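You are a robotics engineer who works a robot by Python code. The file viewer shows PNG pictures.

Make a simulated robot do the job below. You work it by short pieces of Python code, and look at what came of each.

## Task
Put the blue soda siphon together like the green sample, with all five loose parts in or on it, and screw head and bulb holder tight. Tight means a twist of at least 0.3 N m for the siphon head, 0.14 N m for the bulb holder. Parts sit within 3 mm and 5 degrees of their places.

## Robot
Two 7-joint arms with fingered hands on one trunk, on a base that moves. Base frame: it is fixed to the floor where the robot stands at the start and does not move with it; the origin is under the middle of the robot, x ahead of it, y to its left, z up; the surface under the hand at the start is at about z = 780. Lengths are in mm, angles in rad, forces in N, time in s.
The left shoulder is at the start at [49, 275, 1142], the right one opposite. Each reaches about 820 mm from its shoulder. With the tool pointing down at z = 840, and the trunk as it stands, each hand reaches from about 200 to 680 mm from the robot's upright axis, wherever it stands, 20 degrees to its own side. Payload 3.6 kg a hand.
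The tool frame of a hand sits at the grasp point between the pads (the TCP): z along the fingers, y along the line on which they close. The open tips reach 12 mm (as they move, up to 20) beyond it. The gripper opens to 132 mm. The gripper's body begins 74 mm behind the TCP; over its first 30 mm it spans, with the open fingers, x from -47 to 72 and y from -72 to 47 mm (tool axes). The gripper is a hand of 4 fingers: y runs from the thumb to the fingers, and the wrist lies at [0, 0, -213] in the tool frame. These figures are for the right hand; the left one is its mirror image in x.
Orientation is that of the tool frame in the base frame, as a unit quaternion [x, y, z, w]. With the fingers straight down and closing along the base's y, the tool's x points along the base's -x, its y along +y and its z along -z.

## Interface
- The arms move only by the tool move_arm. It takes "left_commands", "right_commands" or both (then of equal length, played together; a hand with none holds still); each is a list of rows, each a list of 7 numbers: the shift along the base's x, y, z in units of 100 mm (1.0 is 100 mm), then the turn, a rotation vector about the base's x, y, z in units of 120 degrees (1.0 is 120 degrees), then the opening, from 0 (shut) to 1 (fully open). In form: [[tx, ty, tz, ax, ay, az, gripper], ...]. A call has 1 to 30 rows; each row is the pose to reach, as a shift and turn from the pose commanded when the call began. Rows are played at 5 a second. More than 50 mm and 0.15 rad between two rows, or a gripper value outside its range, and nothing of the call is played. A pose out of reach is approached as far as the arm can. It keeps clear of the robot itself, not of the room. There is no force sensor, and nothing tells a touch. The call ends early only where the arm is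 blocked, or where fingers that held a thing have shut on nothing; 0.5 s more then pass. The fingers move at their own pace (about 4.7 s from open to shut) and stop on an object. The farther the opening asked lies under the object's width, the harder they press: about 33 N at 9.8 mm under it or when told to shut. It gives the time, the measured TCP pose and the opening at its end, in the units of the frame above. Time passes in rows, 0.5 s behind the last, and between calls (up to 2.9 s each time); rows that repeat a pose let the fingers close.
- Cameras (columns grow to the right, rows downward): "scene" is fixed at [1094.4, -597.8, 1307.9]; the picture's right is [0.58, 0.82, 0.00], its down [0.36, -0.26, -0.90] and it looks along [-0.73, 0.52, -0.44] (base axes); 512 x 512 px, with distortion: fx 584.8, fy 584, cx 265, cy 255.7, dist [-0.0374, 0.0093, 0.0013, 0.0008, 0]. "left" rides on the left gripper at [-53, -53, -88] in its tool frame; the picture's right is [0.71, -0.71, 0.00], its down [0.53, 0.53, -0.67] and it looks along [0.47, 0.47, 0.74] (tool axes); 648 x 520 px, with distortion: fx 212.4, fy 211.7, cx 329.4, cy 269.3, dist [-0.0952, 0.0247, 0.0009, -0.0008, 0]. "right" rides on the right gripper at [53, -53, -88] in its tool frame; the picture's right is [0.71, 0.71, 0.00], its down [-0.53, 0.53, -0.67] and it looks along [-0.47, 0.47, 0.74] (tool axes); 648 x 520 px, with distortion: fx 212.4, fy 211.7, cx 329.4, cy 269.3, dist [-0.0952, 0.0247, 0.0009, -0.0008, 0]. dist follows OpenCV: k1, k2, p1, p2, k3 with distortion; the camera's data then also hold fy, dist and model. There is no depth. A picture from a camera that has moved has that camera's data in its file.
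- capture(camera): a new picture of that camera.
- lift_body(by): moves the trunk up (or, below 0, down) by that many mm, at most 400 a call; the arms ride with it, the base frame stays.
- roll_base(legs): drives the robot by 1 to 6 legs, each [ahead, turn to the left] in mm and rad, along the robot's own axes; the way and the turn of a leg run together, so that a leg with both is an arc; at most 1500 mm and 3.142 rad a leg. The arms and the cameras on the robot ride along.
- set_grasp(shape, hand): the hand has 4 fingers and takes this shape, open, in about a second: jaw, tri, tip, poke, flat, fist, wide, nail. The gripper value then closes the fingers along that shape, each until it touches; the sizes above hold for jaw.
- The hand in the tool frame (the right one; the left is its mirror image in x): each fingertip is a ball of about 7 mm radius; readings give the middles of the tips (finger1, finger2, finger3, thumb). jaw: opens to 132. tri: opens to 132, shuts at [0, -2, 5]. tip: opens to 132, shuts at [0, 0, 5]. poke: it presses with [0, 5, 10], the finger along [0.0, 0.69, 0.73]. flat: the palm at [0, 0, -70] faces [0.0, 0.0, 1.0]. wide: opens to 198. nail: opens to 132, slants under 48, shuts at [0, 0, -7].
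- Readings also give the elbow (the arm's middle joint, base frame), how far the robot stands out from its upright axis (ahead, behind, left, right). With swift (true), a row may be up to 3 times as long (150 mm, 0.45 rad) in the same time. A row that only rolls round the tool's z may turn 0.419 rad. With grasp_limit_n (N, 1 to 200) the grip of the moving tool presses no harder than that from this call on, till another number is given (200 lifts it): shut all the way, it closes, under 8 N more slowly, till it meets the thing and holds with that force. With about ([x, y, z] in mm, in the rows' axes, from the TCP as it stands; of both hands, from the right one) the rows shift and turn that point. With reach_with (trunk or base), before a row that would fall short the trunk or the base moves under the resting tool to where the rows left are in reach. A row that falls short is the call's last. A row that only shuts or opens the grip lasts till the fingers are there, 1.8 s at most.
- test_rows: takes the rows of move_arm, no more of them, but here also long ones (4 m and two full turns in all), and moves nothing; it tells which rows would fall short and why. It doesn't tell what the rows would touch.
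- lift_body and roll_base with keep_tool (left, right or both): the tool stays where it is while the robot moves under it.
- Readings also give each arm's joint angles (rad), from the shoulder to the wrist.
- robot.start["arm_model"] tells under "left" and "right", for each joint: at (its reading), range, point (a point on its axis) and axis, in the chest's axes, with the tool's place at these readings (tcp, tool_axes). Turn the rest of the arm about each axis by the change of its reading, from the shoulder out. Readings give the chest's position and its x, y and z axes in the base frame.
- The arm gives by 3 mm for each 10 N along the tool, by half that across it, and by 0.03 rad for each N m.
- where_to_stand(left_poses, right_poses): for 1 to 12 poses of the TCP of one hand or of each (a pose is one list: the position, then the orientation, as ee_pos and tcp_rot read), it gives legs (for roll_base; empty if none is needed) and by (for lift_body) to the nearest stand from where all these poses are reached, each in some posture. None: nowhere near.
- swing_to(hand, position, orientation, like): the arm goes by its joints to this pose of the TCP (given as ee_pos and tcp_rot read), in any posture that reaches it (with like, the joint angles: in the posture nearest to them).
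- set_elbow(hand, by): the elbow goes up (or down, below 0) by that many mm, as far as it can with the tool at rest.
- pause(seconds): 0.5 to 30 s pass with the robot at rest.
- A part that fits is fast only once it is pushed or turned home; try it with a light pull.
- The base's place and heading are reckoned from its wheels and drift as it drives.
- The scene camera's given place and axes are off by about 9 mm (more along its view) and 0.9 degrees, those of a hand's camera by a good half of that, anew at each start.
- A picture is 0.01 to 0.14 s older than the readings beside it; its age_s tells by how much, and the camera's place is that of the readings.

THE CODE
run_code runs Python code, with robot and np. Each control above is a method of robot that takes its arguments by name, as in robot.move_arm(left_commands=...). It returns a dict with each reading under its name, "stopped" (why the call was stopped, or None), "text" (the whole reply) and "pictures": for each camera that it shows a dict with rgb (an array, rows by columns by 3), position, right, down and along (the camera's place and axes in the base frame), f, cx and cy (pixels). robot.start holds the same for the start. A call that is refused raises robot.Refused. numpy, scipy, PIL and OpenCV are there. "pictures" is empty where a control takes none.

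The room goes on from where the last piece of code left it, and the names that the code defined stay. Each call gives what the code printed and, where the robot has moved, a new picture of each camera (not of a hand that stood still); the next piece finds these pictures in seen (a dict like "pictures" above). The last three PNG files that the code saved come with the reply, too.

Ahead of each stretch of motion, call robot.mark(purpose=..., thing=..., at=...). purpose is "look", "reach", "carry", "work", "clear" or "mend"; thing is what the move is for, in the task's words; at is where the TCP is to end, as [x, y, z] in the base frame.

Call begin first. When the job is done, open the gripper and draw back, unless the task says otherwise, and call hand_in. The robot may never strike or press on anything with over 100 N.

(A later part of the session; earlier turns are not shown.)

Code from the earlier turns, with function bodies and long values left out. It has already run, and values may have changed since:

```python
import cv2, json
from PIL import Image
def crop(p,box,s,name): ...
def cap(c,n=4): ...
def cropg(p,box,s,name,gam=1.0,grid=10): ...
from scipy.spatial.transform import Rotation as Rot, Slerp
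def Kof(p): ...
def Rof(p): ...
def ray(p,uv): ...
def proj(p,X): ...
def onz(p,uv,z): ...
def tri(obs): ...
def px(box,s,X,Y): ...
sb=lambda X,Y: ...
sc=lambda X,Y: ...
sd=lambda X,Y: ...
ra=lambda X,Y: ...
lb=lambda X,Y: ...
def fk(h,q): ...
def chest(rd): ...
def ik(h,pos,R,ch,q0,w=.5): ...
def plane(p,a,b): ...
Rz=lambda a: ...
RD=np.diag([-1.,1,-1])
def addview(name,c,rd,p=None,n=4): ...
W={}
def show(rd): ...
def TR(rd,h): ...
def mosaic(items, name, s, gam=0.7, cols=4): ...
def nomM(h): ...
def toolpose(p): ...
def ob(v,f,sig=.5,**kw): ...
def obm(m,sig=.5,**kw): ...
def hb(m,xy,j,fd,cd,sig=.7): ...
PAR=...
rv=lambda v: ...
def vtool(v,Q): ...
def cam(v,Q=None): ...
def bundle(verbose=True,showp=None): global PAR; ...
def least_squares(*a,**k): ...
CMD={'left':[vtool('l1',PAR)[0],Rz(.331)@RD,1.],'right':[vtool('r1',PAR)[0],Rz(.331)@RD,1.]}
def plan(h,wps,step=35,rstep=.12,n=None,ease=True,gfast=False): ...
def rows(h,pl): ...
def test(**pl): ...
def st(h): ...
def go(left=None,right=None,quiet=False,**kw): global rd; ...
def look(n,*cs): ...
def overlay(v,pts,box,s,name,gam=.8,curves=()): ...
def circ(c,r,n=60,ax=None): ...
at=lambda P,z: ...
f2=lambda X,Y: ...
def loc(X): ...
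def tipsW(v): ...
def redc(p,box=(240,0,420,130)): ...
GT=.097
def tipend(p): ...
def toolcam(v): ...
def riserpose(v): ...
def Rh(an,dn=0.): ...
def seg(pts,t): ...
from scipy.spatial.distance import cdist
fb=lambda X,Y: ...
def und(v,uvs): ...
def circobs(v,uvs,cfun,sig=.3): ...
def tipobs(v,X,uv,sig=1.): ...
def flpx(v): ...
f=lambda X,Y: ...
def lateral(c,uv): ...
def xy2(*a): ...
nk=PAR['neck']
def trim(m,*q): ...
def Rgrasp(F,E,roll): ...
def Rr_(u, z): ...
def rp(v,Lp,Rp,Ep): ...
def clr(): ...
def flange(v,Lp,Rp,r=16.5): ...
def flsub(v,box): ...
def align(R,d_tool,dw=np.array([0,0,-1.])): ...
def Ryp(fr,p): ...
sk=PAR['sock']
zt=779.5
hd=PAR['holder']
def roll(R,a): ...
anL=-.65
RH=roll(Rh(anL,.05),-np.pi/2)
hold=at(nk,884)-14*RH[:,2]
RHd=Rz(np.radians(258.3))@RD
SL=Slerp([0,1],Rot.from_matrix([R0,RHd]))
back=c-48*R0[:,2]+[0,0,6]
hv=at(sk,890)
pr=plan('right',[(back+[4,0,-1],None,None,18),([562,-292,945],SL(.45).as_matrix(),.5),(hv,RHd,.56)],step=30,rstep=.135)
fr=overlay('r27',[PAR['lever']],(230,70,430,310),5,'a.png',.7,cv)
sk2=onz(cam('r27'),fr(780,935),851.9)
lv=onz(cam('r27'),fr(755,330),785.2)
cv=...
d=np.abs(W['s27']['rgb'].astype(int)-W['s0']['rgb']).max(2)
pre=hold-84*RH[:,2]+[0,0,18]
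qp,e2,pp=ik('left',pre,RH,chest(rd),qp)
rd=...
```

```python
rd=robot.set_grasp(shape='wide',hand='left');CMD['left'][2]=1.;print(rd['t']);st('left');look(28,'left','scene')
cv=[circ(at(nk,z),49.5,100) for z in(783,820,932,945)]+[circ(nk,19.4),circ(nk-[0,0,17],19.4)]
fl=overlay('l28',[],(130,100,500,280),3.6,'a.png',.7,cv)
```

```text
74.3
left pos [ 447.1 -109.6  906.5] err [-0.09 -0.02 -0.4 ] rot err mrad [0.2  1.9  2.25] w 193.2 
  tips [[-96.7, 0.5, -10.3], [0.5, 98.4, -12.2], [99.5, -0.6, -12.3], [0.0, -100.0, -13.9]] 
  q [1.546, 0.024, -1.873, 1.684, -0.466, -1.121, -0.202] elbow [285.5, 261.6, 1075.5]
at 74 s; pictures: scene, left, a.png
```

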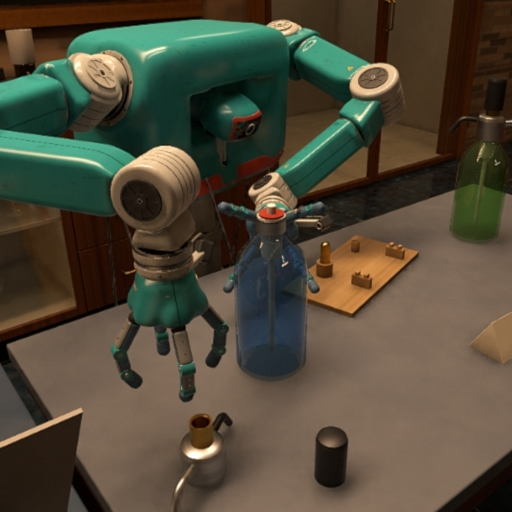

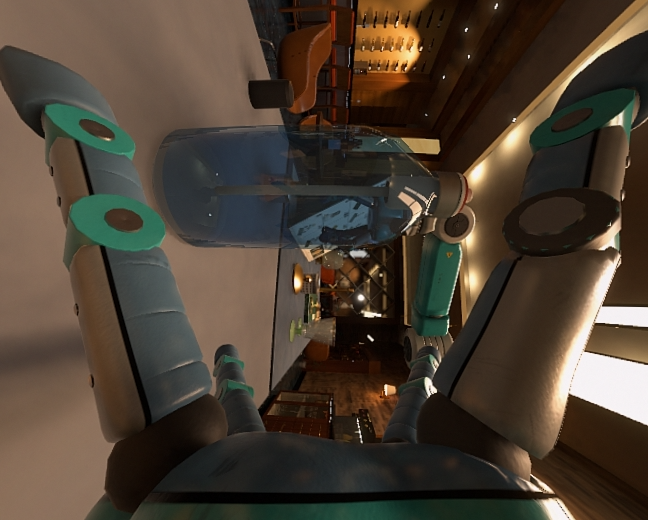

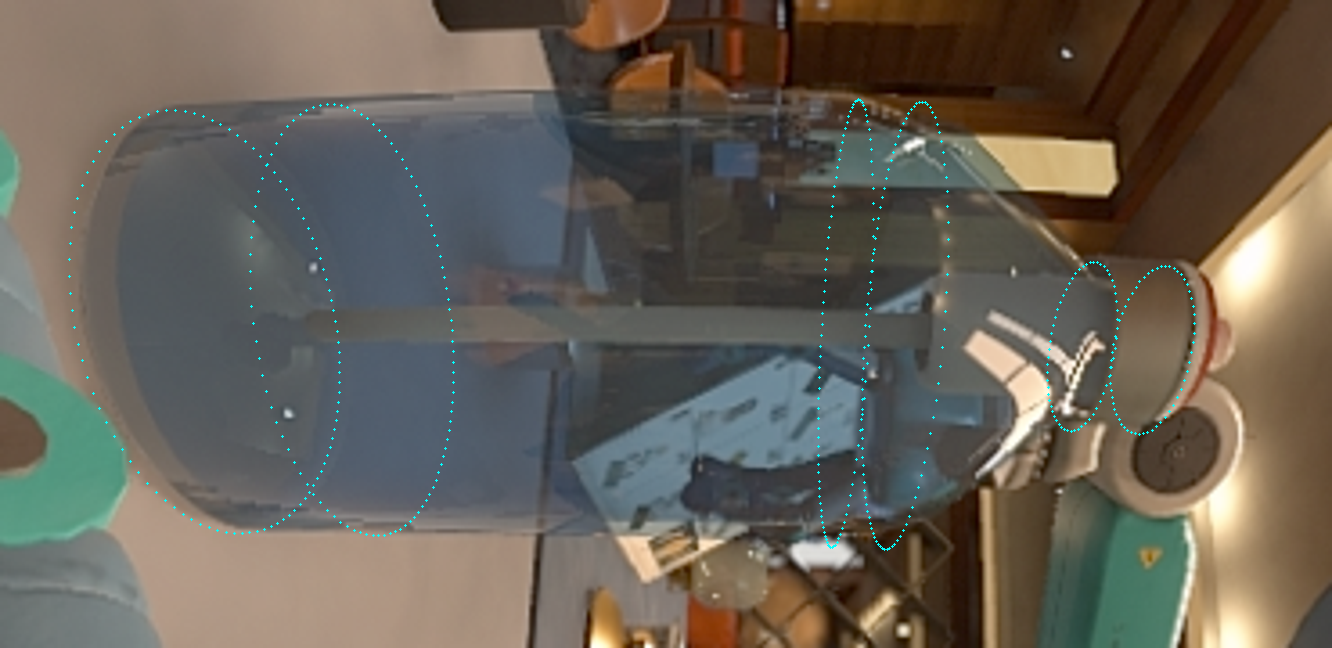

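```python
side=np.array([np.cos(anL+np.pi/2),np.sin(anL+np.pi/2),0])
hold=at(nk,866)-15*RH[:,2]+1.5*side
pl=plan('left',[(hold-40*RH[:,2]+[0,0,8],None,.92),(hold,None,.87,12)],step=18)
RHd=Rz(np.radians(259.5))@RD
gh=at(sk2,809.7)+[-1.2,.3,0]
pr=plan('right',[(at(gh,878)+[-3,0,0],RHd,.54),(gh,None,.5,14)],step=22)
test(left=pl+[pl[-1]]*max(0,len(pr)-len(pl)),right=pr+[pr[-1]]*max(0,len(pl)-len(pr)))
robot.mark(purpose='reach',thing='siphon head',at=[645,-353,812])
go(left=pl,right=pr);look(29,'left','right','scene')
fl=overlay('l29',[],(0,60,648,420),2,'a.png',.7,[circ(at(nk,z),49.5,100) for z in(810,866,922)]+[circ(nk,19.4),circ(nk-[0,0,17],19.4)])
t,R=vtool('r29',PAR);print(t,vtool('l29',PAR)[0])
fr=overlay('r29',[],(240,170,410,350),5,'b.png',.7,[circ(at(t,851.9),12.5),circ(at(t,826),12.5),circ(at(t,818),25),circ(at(t,zt),25)])
```

```text
left hand would fall short: row 7, 8, 9 (row 7: the arm would meet the robot's body; short by 10.0 mm and 0.0 rad; the last pose is in reach with the trunk moved by -50.0 mm; with reach_with the robot looks for a place from which the rows are in reach)
left fingertips at the last pose, as now bent (base frame): [[545.0, -96.0, 799.0], [459.0, -205.0, 797.0], [464.0, -209.0, 938.0], [549.0, -96.0, 938.0]]
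right fingertips at the last pose, as now bent (base frame): [[652.0, -309.0, 806.0], [686.0, -360.0, 806.0], [636.0, -395.0, 806.0], [601.0, -345.0, 806.0]]
t 76.5 chest [30.2, -9.2, 1116.9] {'left hand out of reach, approached as far as the arm can': "row 7 (row 7: the arm would meet the robot's body; short by 10.0 mm and 0.0 rad)", "left joints allow a turn about the tool's z of": [0.0, -1.222], "right joints allow a turn about the tool's z of": [5.411, -0.524]}
left pos [ 503.2 -149.8  869. ] err [-10.89   8.75   2.25] rot err mrad [0.2  1.9  2.25] w 178.6 
  tips [[-93.3, 0.3, -9.1], [0.0, 94.1, -9.7], [96.0, -0.1, -9.7], [-0.2, -95.7, -10.9]] 
  q [1.312, -0.124, -1.73, 1.244, -0.639, -0.808, -0.257] elbow [259.9, 233.5, 1005.6]
right pos [ 644.8 -352.1  834.3] err [ 1.03  0.38 24.6 ] rot err mrad [-1.54 -1.28  0.66] w 67.1 
  tips [[39.9, 0.4, 5.8], [-0.1, 39.7, 5.3], [-39.1, -0.2, 3.8], [-0.4, -40.1, 5.1]] 
  q [0.817, 1.292, -0.815, 1.356, -1.681, 1.471, -2.423] elbow [382.1, -471.9, 1080.6]
[ 644.44 -351.64  834.91] [ 504.41 -150.26  869.42]
at 77 s; pictures: scene, right, left, a.png, b.png
```

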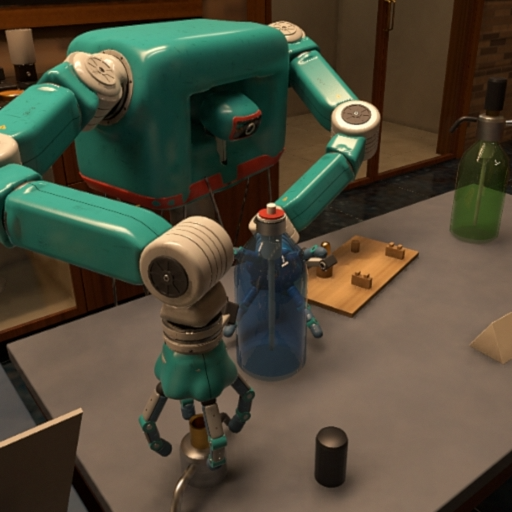

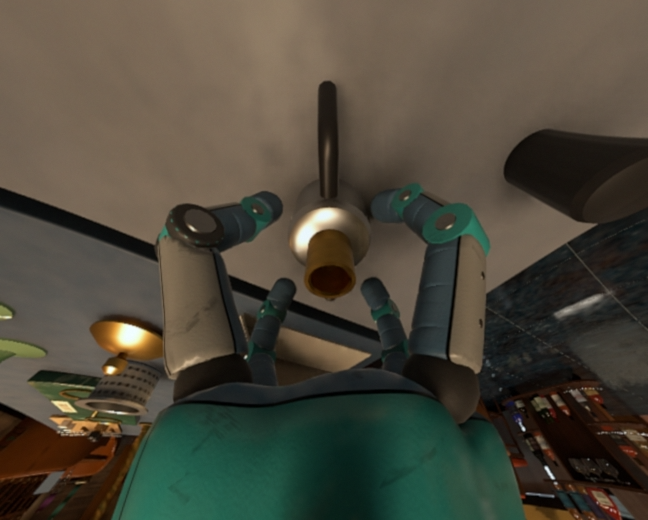

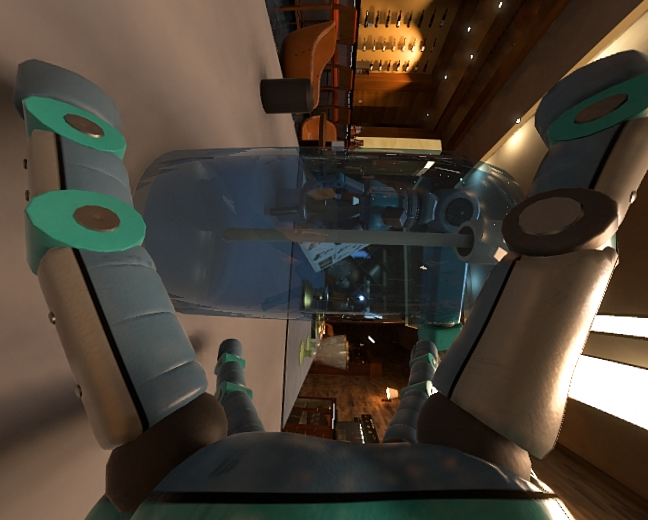

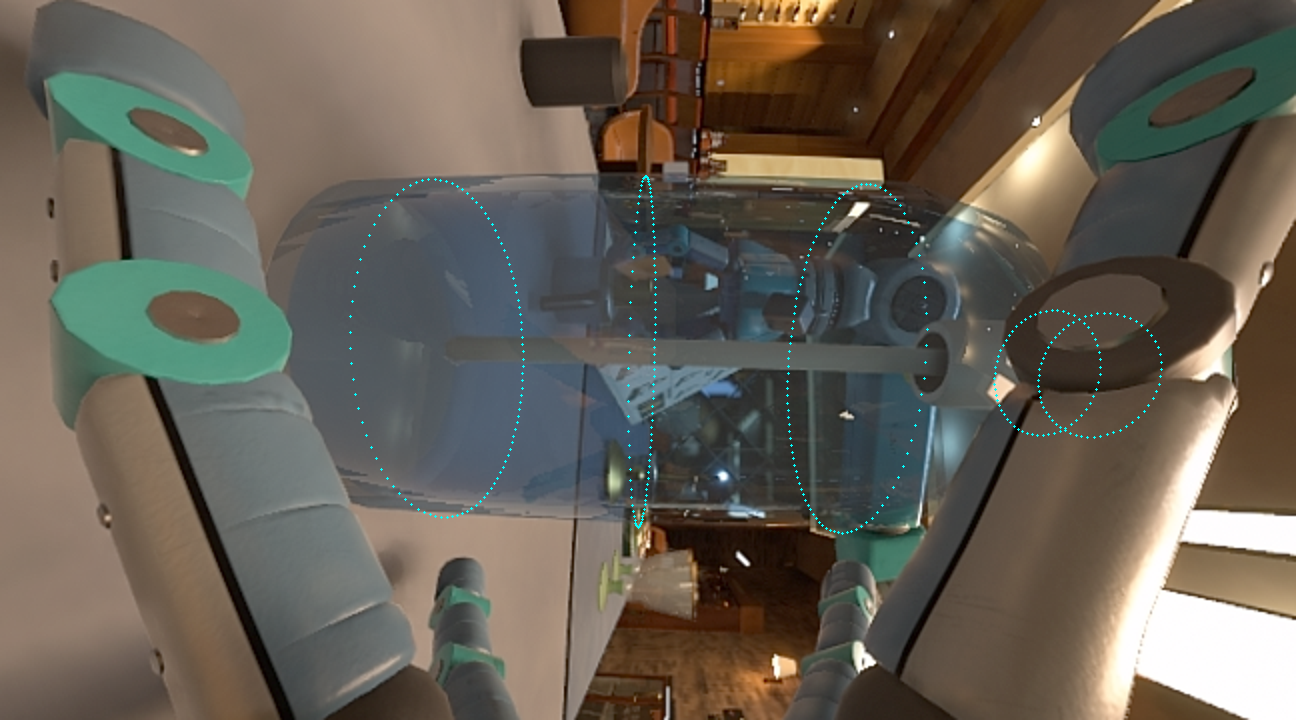

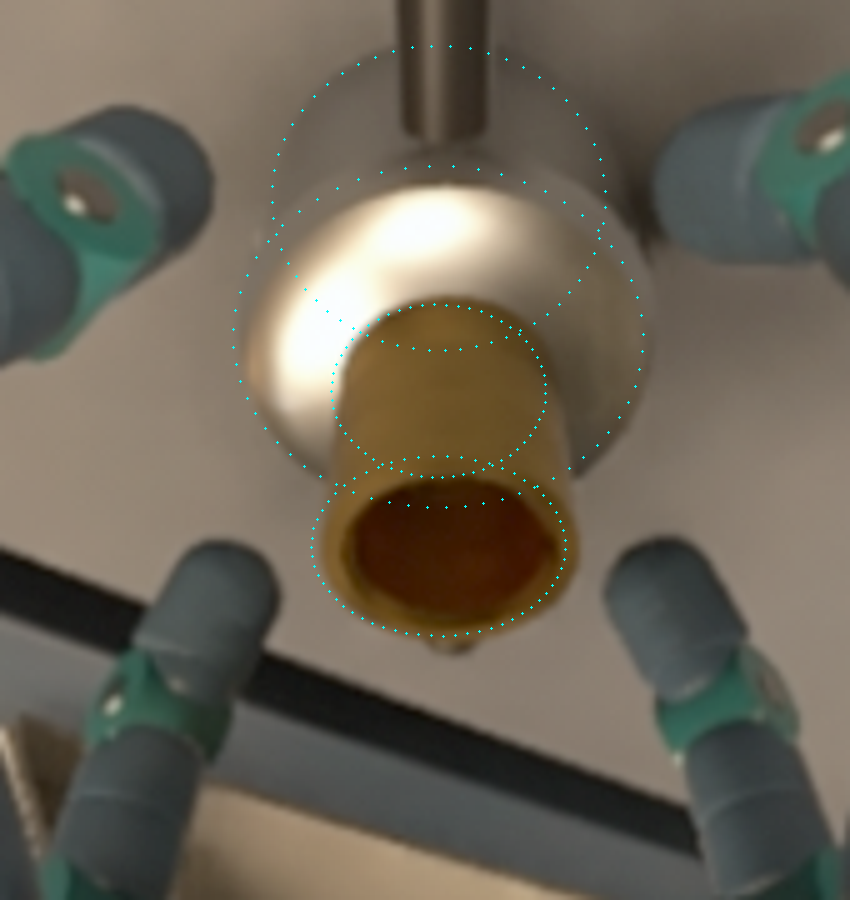

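```python
CMD['right']=list(pr[6]);print(pr[6][0],pl[6][0])
import re
def cmdpos(h):
    tx=robot.test_rows(**{h+'_commands':[[0,0,0,0,0,0,CMD[h][2]]]})['text'];print(tx)
    T=np.array(json.loads(re.search(h+r' fingertips.*: (\[\[.*\]\])',tx).group(1)));return T.mean(0)-CMD[h][1]@np.mean(rd[h+'_fingertips'],0)
print(cmdpos('right'),cmdpos('left'))
CMD['left']=[np.array([504.3,-150.,868.3]),RH,pl[6][2]]
for a_,dn_ in[(-.72,.05),(-.78,.05),(-.72,.1),(-.84,.06),(-.78,.1)]:
    R_=roll(Rh(a_,dn_),-np.pi/2);h_=at(nk,866)-15*R_[:,2]+1.*side
    p_=plan('left',[(h_,R_,.87)],step=8,rstep=.05);print(a_,dn_,robot.test_rows(left_commands=rows('left',p_))['text'].split('\n')[0])
    q,e,pts=ik('left',h_,R_,chest(rd),np.array(rd['left_joint angles']));print('  bulb',cdist(seg(pts,h_),[at(PAR['bulb'],852)]).min().round(),pts[5].round())
```

```text
[ 643.61 -352.48  832.73] [ 511.15 -156.21  866.91]
every row is in reach
right fingertips at the last pose, as now bent (base frame): [[651.0, -313.0, 829.0], [683.0, -360.0, 829.0], [637.0, -391.0, 829.0], [604.0, -345.0, 829.0]]
every row is in reach
left fingertips at the last pose, as now bent (base frame): [[533.0, -89.0, 803.0], [453.0, -195.0, 803.0], [457.0, -200.0, 937.0], [538.0, -91.0, 937.0]]
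[ 643.79 -352.33  834.  ] [ 503.17 -149.53  868.82]
-0.72 0.05 every row is in reach
  bulb 73.0 [355. -18. 877.]
-0.78 0.05 every row is in reach
  bulb 64.0 [364.  -8. 877.]
-0.72 0.1 every row is in reach
  bulb 80.0 [355. -19. 889.]
-0.84 0.06 every row is in reach
  bulb 56.0 [374.   1. 880.]
-0.78 0.1 every row is in reach
  bulb 71.0 [364.  -9. 889.]
at 77 s; pictures: scene
```

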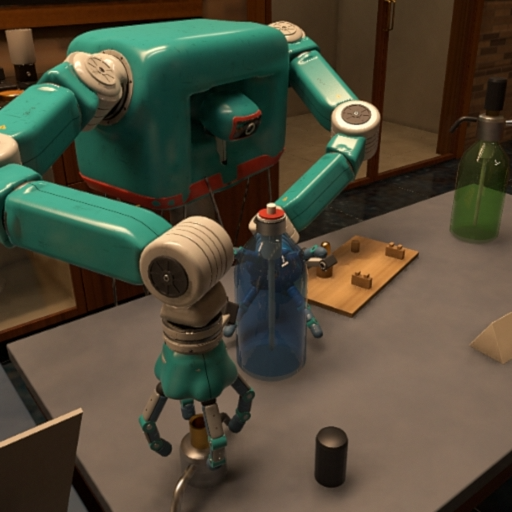

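```python
CMD['left']=[np.array([503.7,-149.9,868.4]),RH,pl[6][2]]
anL=-.72;RH=roll(Rh(anL,.1),-np.pi/2);side=np.array([np.cos(anL+np.pi/2),np.sin(anL+np.pi/2),0])
hold=at(nk,865)-13*RH[:,2]+1.*side
pl=plan('left',[(hold,RH,.84)],n=4);gh=gh+[.6,.3,0];pr=plan('right',[(gh,None,.46)],n=4)
tx=robot.test_rows(left_commands=rows('left',pl),right_commands=rows('right',pr))['text'];print(tx)
if tx.startswith('every'):
    go(left=pl,right=pr);look(30,'left','right','scene')
    fl=overlay('l30',tipsW('l30'),(0,60,648,420),2,'a.png',.7,[circ(at(nk,z),49.5,100) for z in(810,866,922)])
    print([(np.linalg.norm((x-nk)[:2]).round(1),x[2].round()) for x in tipsW('l30')])
    overlay('s30',tipsW('l30'),(200,200,350,400),5,'b.png',.7)
```

```text
every row is in reach
left fingertips at the last pose, as now bent (base frame): [[547.0, -99.0, 801.0], [460.0, -199.0, 801.0], [468.0, -208.0, 935.0], [557.0, -106.0, 935.0]]
right fingertips at the last pose, as now bent (base frame): [[652.0, -313.0, 806.0], [684.0, -360.0, 806.0], [637.0, -391.0, 806.0], [605.0, -345.0, 806.0]]
t 77.8 chest [30.4, -9.4, 1116.5] {"left joints allow a turn about the tool's z of": [0.0, -0.698], "right joints allow a turn about the tool's z of": [5.411, -0.524]}
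left pos [ 516.1 -160.3  867.4] err [ 0.06 -0.77  1.1 ] rot err mrad [-2.9   4.86  0.25] w 167.8 
  tips [[-89.9, 0.1, -5.0], [-0.6, 89.7, -4.5], [90.9, -0.5, -7.7], [-0.4, -91.2, -7.2]] 
  q [1.281, -0.127, -1.644, 1.171, -0.658, -0.621, -0.304] elbow [257.5, 230.6, 1000.5]
right pos [ 644.2 -353.   810.6] err [-0.17 -0.82  0.9 ] rot err mrad [-2.82  0.26 -0.88] w 58.7 
  tips [[35.4, -0.4, 5.5], [-0.1, 36.4, 6.3], [-36.9, 0.2, 5.1], [0.2, -37.3, 5.8]] 
  q [0.794, 1.26, -0.831, 1.325, -1.702, 1.429, -2.435] elbow [385.9, -470.4, 1070.4]
[(np.float64(68.8), np.float64(804.0)), (np.float64(65.8), np.float64(804.0)), (np.float64(63.5), np.float64(932.0)), (np.float64(67.7), np.float64(931.0))]
at 78 s; pictures: scene, right, left, a.png, b.png
```

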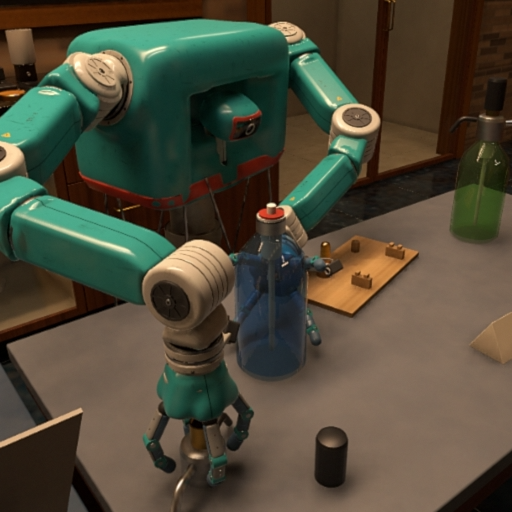

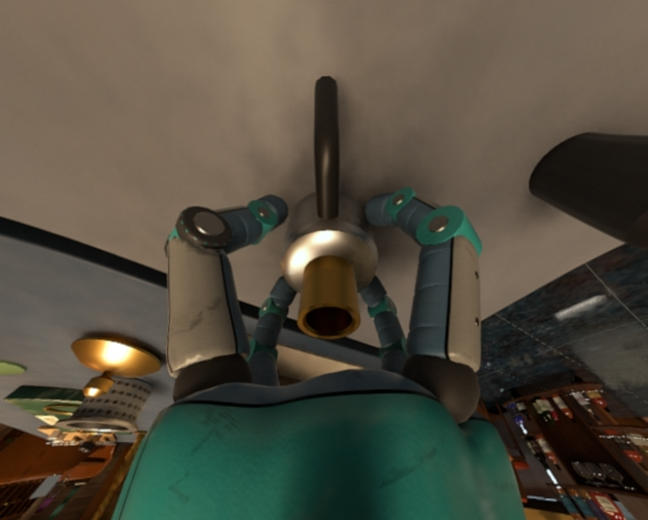

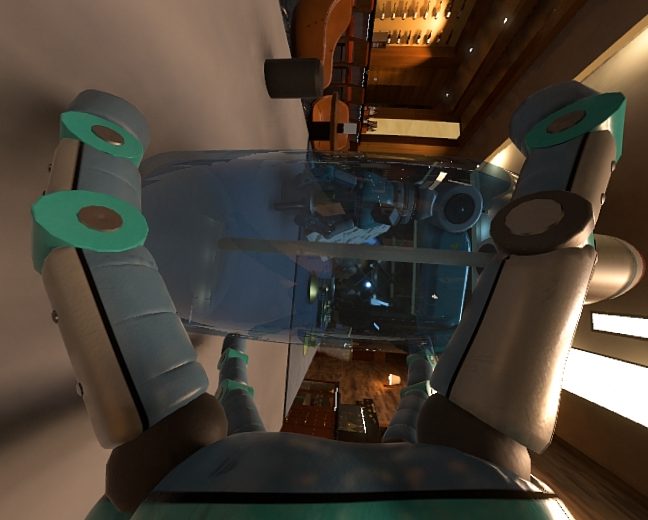

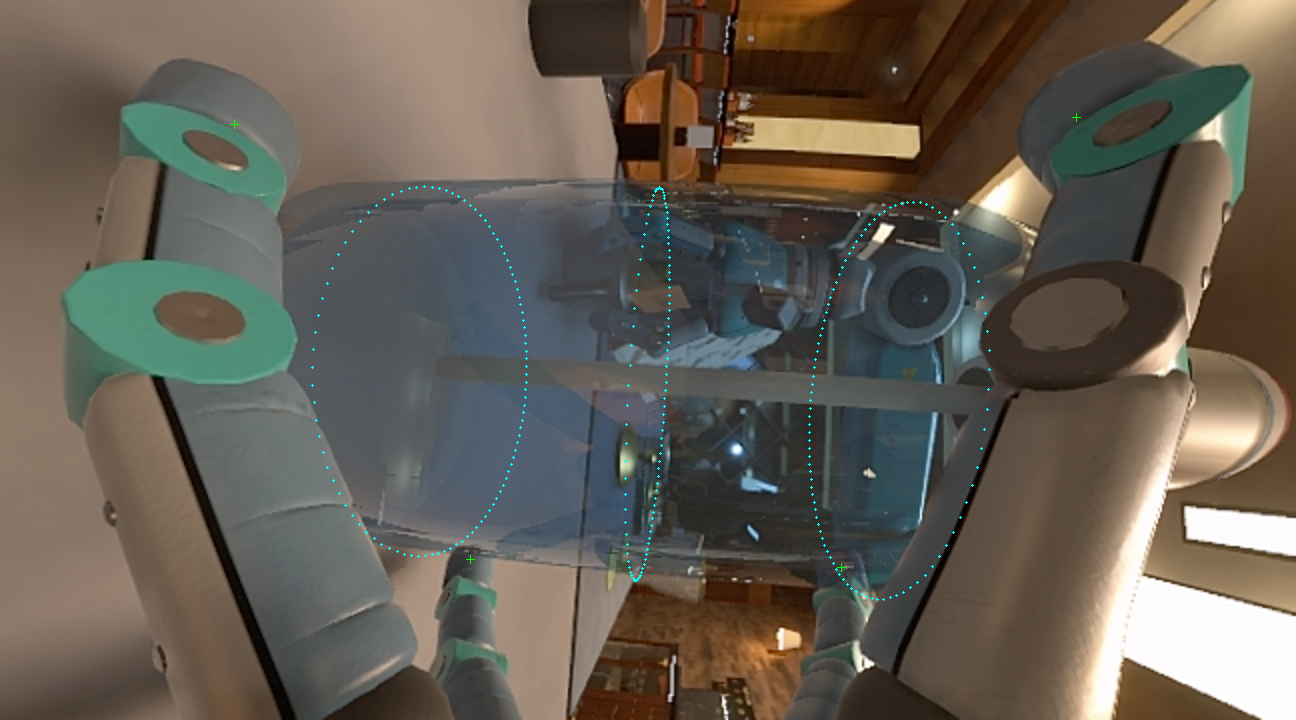

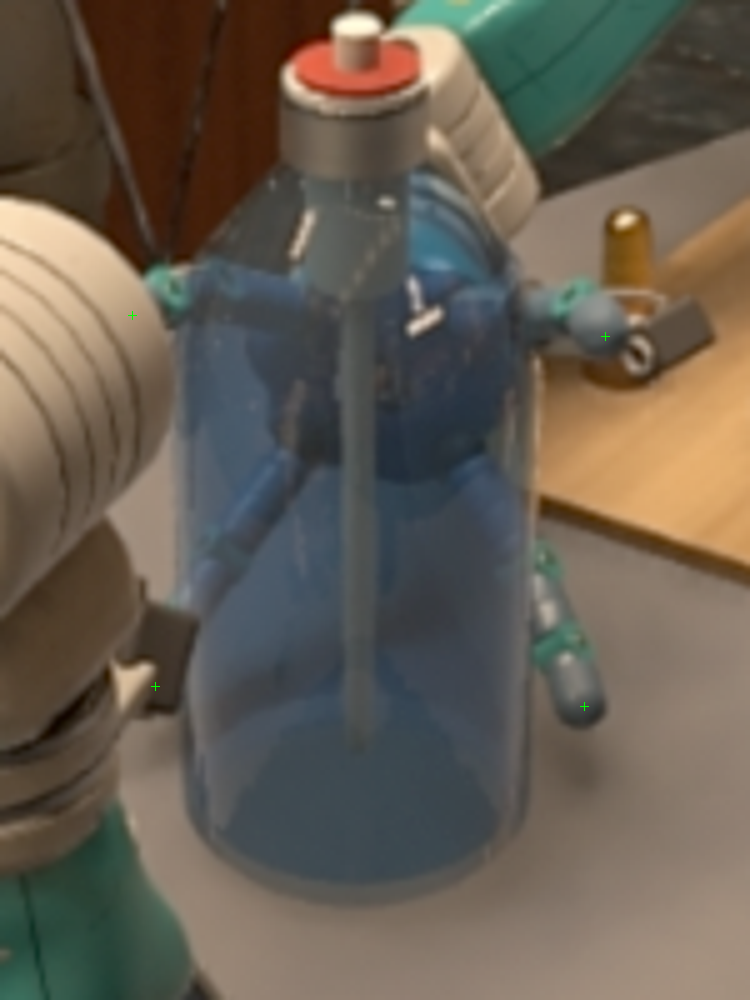

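```python
go(left=[(hold,RH,.62)],right=[(gh,RHd,.25)],grasp_limit_n=15);look(31,'left','right','scene')
print([(np.linalg.norm((x-nk)[:2]).round(1),x[2].round()) for x in tipsW('l31')])
mosaic([(W['s30'],220,195,110,195),(W['s31'],220,195,110,195)],'a.png',5,.7,cols=2)
mosaic([(W['r30'],260,170,140,180),(W['r31'],260,170,140,180)],'b.png',4,.7,cols=2);
```

```text
t 79.3 chest [30.0, -9.1, 1116.5] {"left joints allow a turn about the tool's z of": [0.0, -0.698], "right joints allow a turn about the tool's z of": [5.411, -0.524]}
left pos [ 515.  -158.   867.2] err [-1.04  1.53  0.9 ] rot err mrad [ 1.76  8.45 -0.82] w 128.2 
  tips [[-71.6, 0.0, 5.3], [0.1, 72.0, 4.2], [75.3, 0.1, 3.6], [-0.3, -73.2, 2.8]] 
  q [1.288, -0.122, -1.648, 1.182, -0.639, -0.625, -0.316] elbow [260.2, 233.4, 1001.3]
right pos [ 643.8 -353.2  810.8] err [-0.57 -1.02  1.1 ] rot err mrad [-2.82  0.26  0.66] w 47.8 
  tips [[31.1, -0.3, 5.3], [-0.5, 30.1, 5.5], [-29.5, -0.7, 4.0], [-0.3, -29.8, 4.6]] 
  q [0.794, 1.26, -0.831, 1.325, -1.702, 1.429, -2.435] elbow [383.6, -469.6, 1070.1]
[(np.float64(54.4), np.float64(816.0)), (np.float64(51.7), np.float64(816.0)), (np.float64(51.4), np.float64(920.0)), (np.float64(54.5), np.float64(918.0))]
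at 79 s; pictures: scene, right, left, a.png, b.png
```

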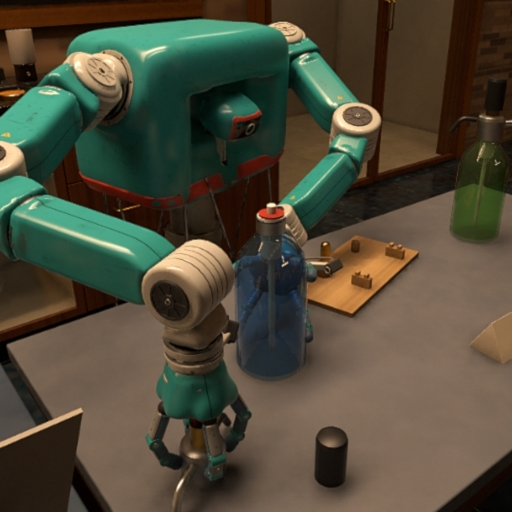

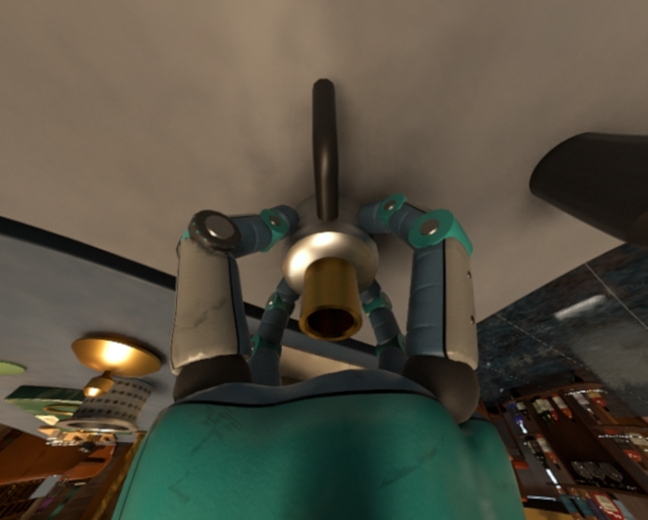

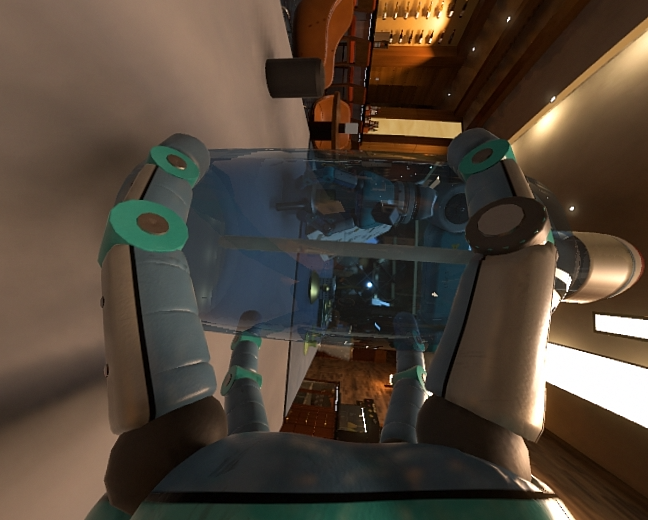

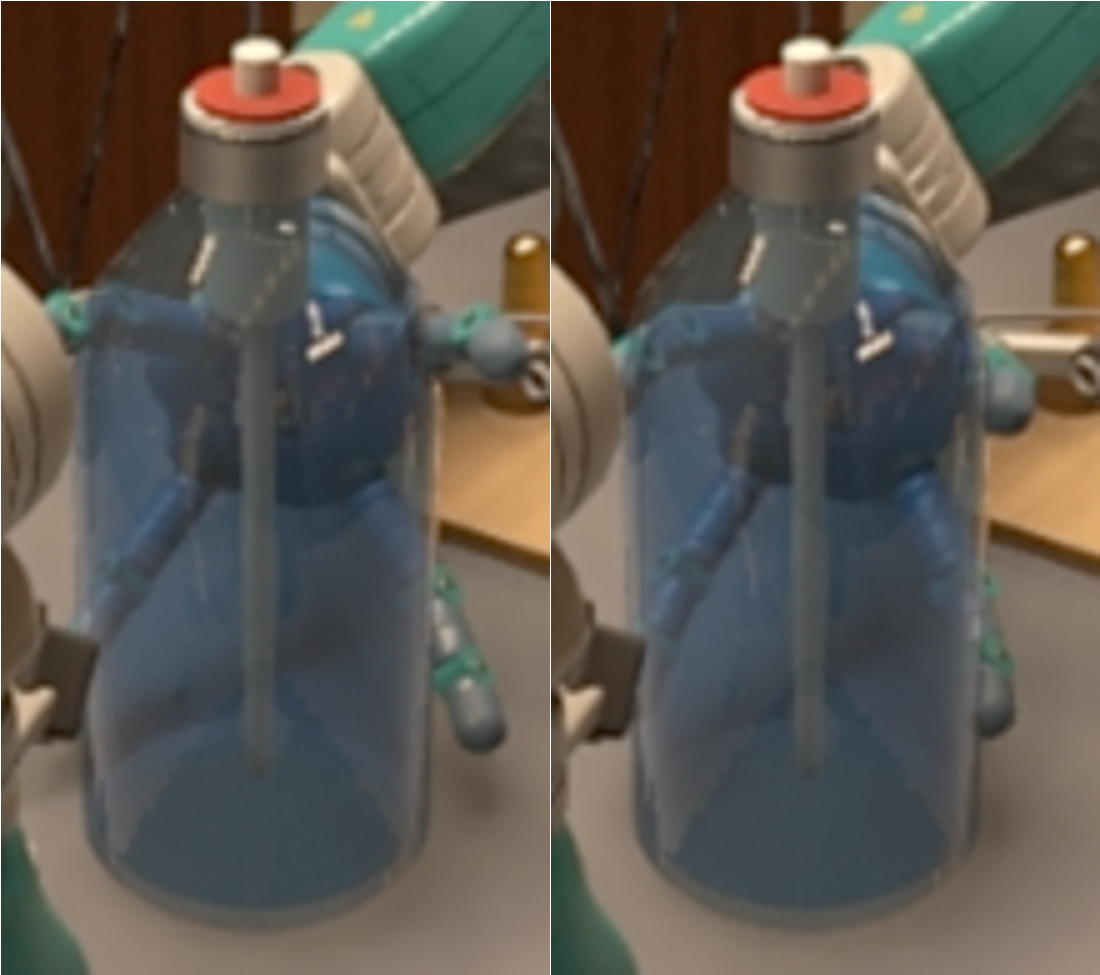

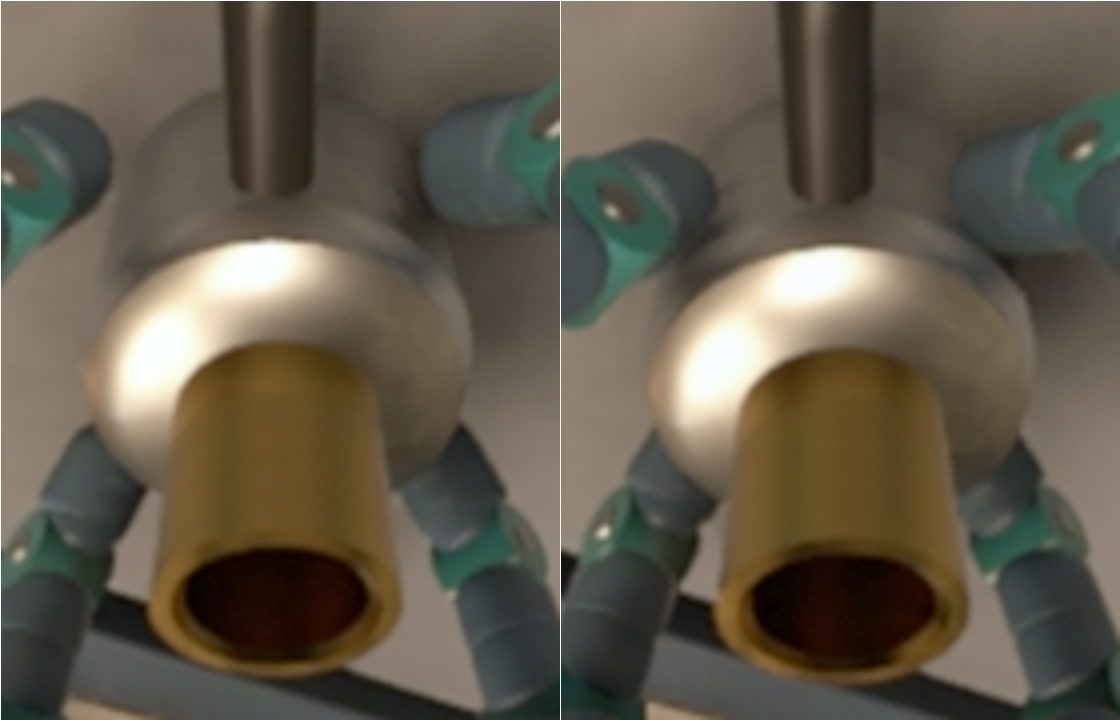

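```python
robot.mark(purpose='carry',thing='siphon head',at=[525,-169,1030])
psi=5.6
pr=plan('right',[(gh+[-2,3,45],None,None,22),([598,-285,1045],Rz(5.15)@RD,None),([548,-202,1076],Rz(5.45)@RD,None),(at(nk,1059.5)+[.8,.3,0],Rz(psi)@RD,None,16)],step=32,rstep=.13)
tx=robot.test_rows(right_commands=rows('right',pr))['text'];print(tx)
if tx.startswith('every'):
    go(right=pr);look(32,'left','right','scene')
    t,R=vtool('r32',PAR);print(t)
    def headcv(t,R=RD): return [circ(t+R@[0,0,31.3],25),circ(t+R@[0,0,-41.1],12.5),circ(nk,19.4),circ(nk-[0,0,17],19.4)]
    fr=overlay('r32',[],(250,100,410,350),4.5,'a.png',.7,headcv(t,R)+[circ(at(nk,925),49)])
    fs=overlay('s32',[],(220,120,325,250),8,'b.png',.7,headcv(t,R))
```

```text
every row is in reach
right fingertips at the last pose, as now bent (base frame): [[502.0, -149.0, 1056.0], [545.0, -145.0, 1056.0], [548.0, -187.0, 1057.0], [507.0, -192.0, 1056.0]]
t 83.4 chest [30.0, -9.0, 1116.4] {"right joints allow a turn about the tool's z of": [5.76, -0.175]}
right pos [ 526.9 -168.7 1060.9] err [ 1.   -0.19  1.4 ] rot err mrad [ 0.67  1.88 -0.17] w 48.1 
  tips [[31.1, -0.3, 5.3], [-0.5, 30.1, 5.5], [-29.5, -0.7, 4.0], [-0.3, -29.8, 4.6]] 
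  q [1.412, 1.285, -0.888, 1.862, -1.325, 1.861, -2.754] elbow [420.7, -423.2, 1187.7]
[ 525.71 -168.29 1060.93]
at 83 s; pictures: scene, right, a.png, b.png
```

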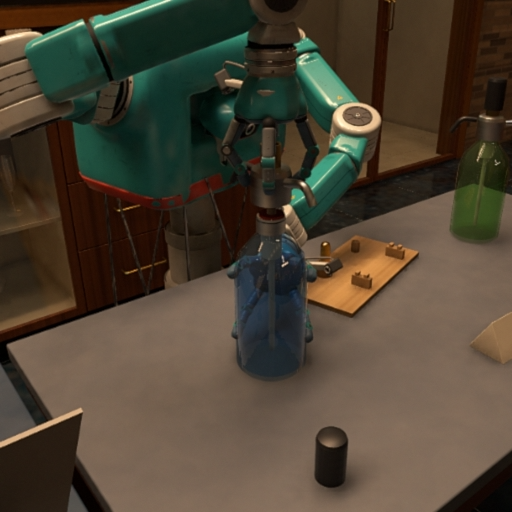

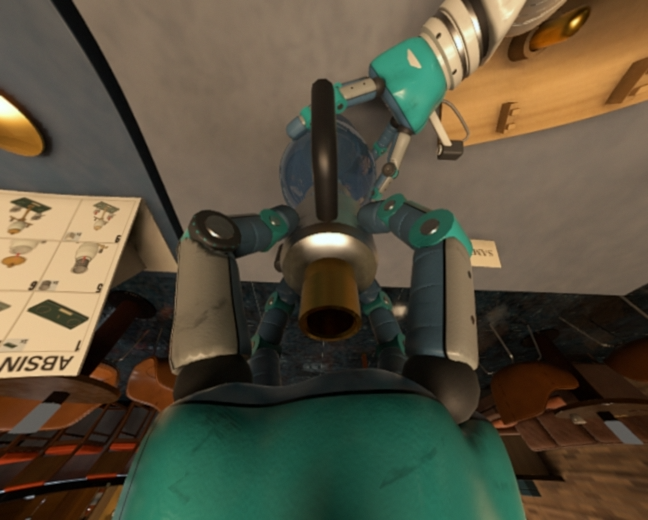

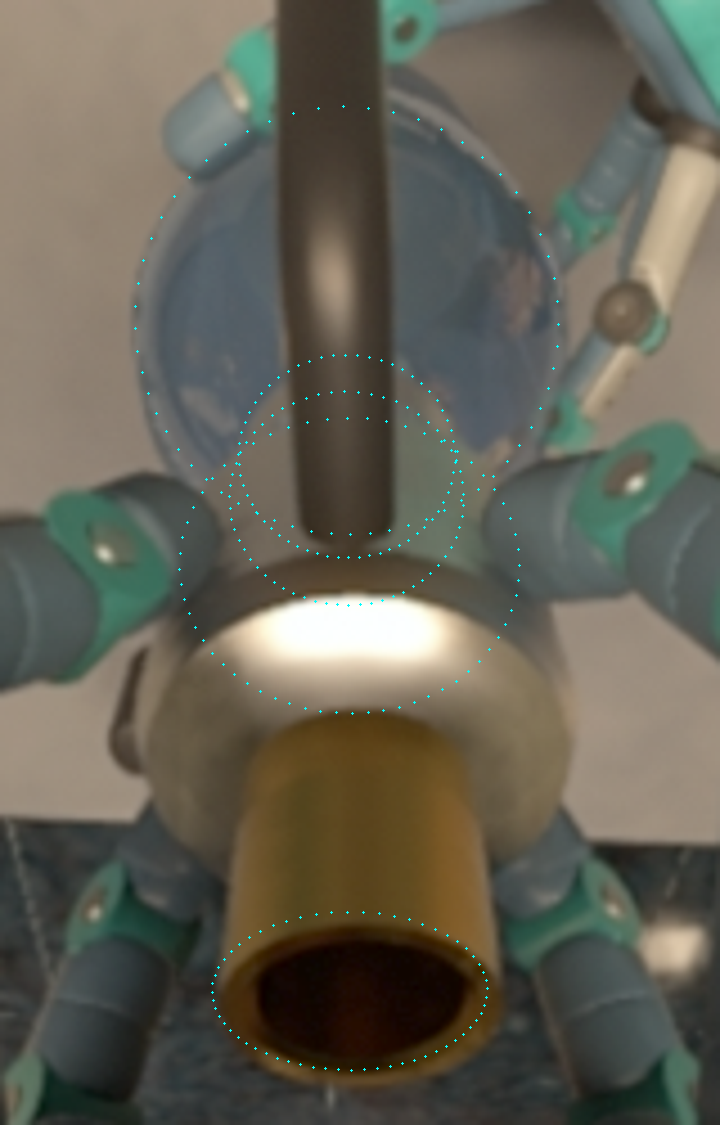

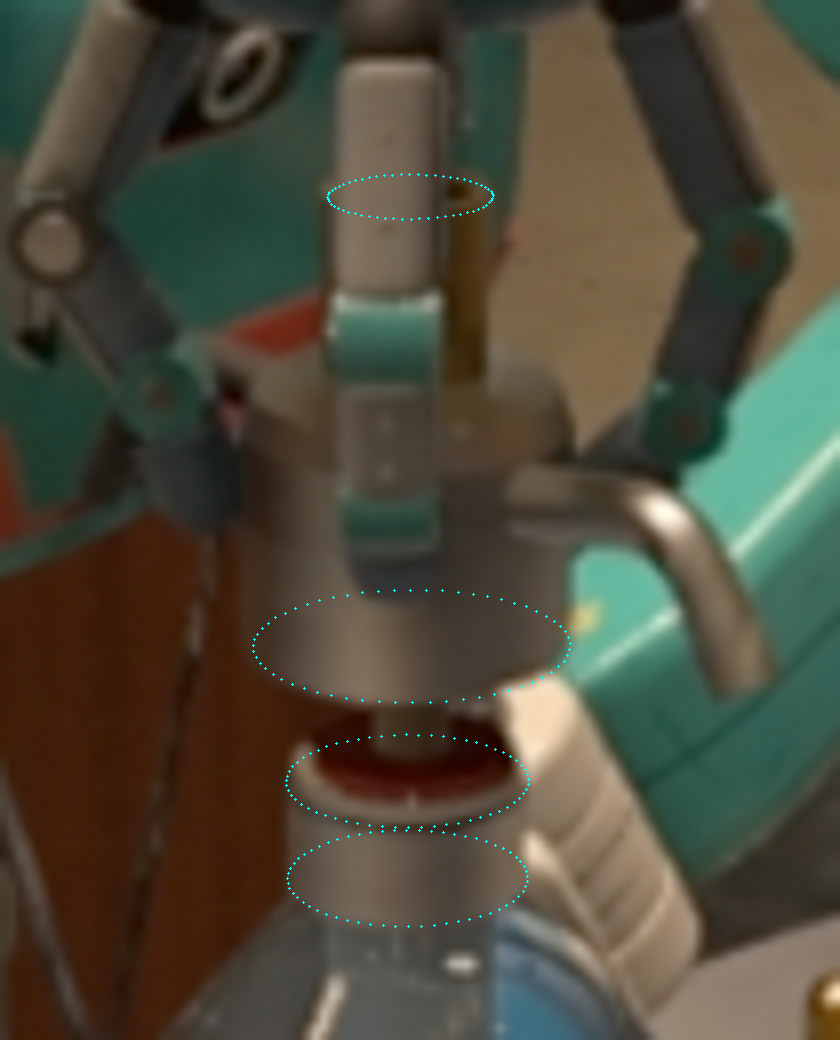

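```python
c=CMD['right'][0]+[-.6,.2,0]
go(right=plan('right',[(at(c,1030),None,None)],n=6));look(33,'left','right','scene')
def pics(n,prev=None):
    t,R=vtool('r%d'%n,PAR);print('true tcp',t,'cmd',CMD['right'][0])
    vs=[prev,n] if prev else [n]
    mosaic([(W['s%d'%k],205,135,135,125) for k in vs],'a.png',5,.7,cols=len(vs))
    mosaic([(W['r%d'%k],255,65,150,290) for k in vs],'b.png',3,.7,cols=len(vs))
    mosaic([(W['l%d'%k],528,200,120,130) for k in vs],'c.png',5,.7,cols=len(vs))
pics(33,32)
```

```text
t 85.1 chest [30.2, -9.2, 1116.4] {"right joints allow a turn about the tool's z of": [5.76, -0.175]}
right pos [ 525.4 -168.1 1032.7] err [0.1  0.21 2.7 ] rot err mrad [-1.88  0.67 -2.06] w 48.8 
  tips [[30.7, -0.5, 5.1], [-0.5, 30.1, 5.5], [-29.8, -0.5, 5.1], [0.1, -28.7, 4.4]] 
  q [1.353, 1.285, -0.904, 1.902, -1.368, 1.805, -2.745] elbow [419.4, -428.1, 1175.9]
true tcp [ 525.05 -168.26 1032.  ] cmd [ 525.3  -168.31 1030.  ]
at 85 s; pictures: scene, right, a.png, b.png, c.png
```

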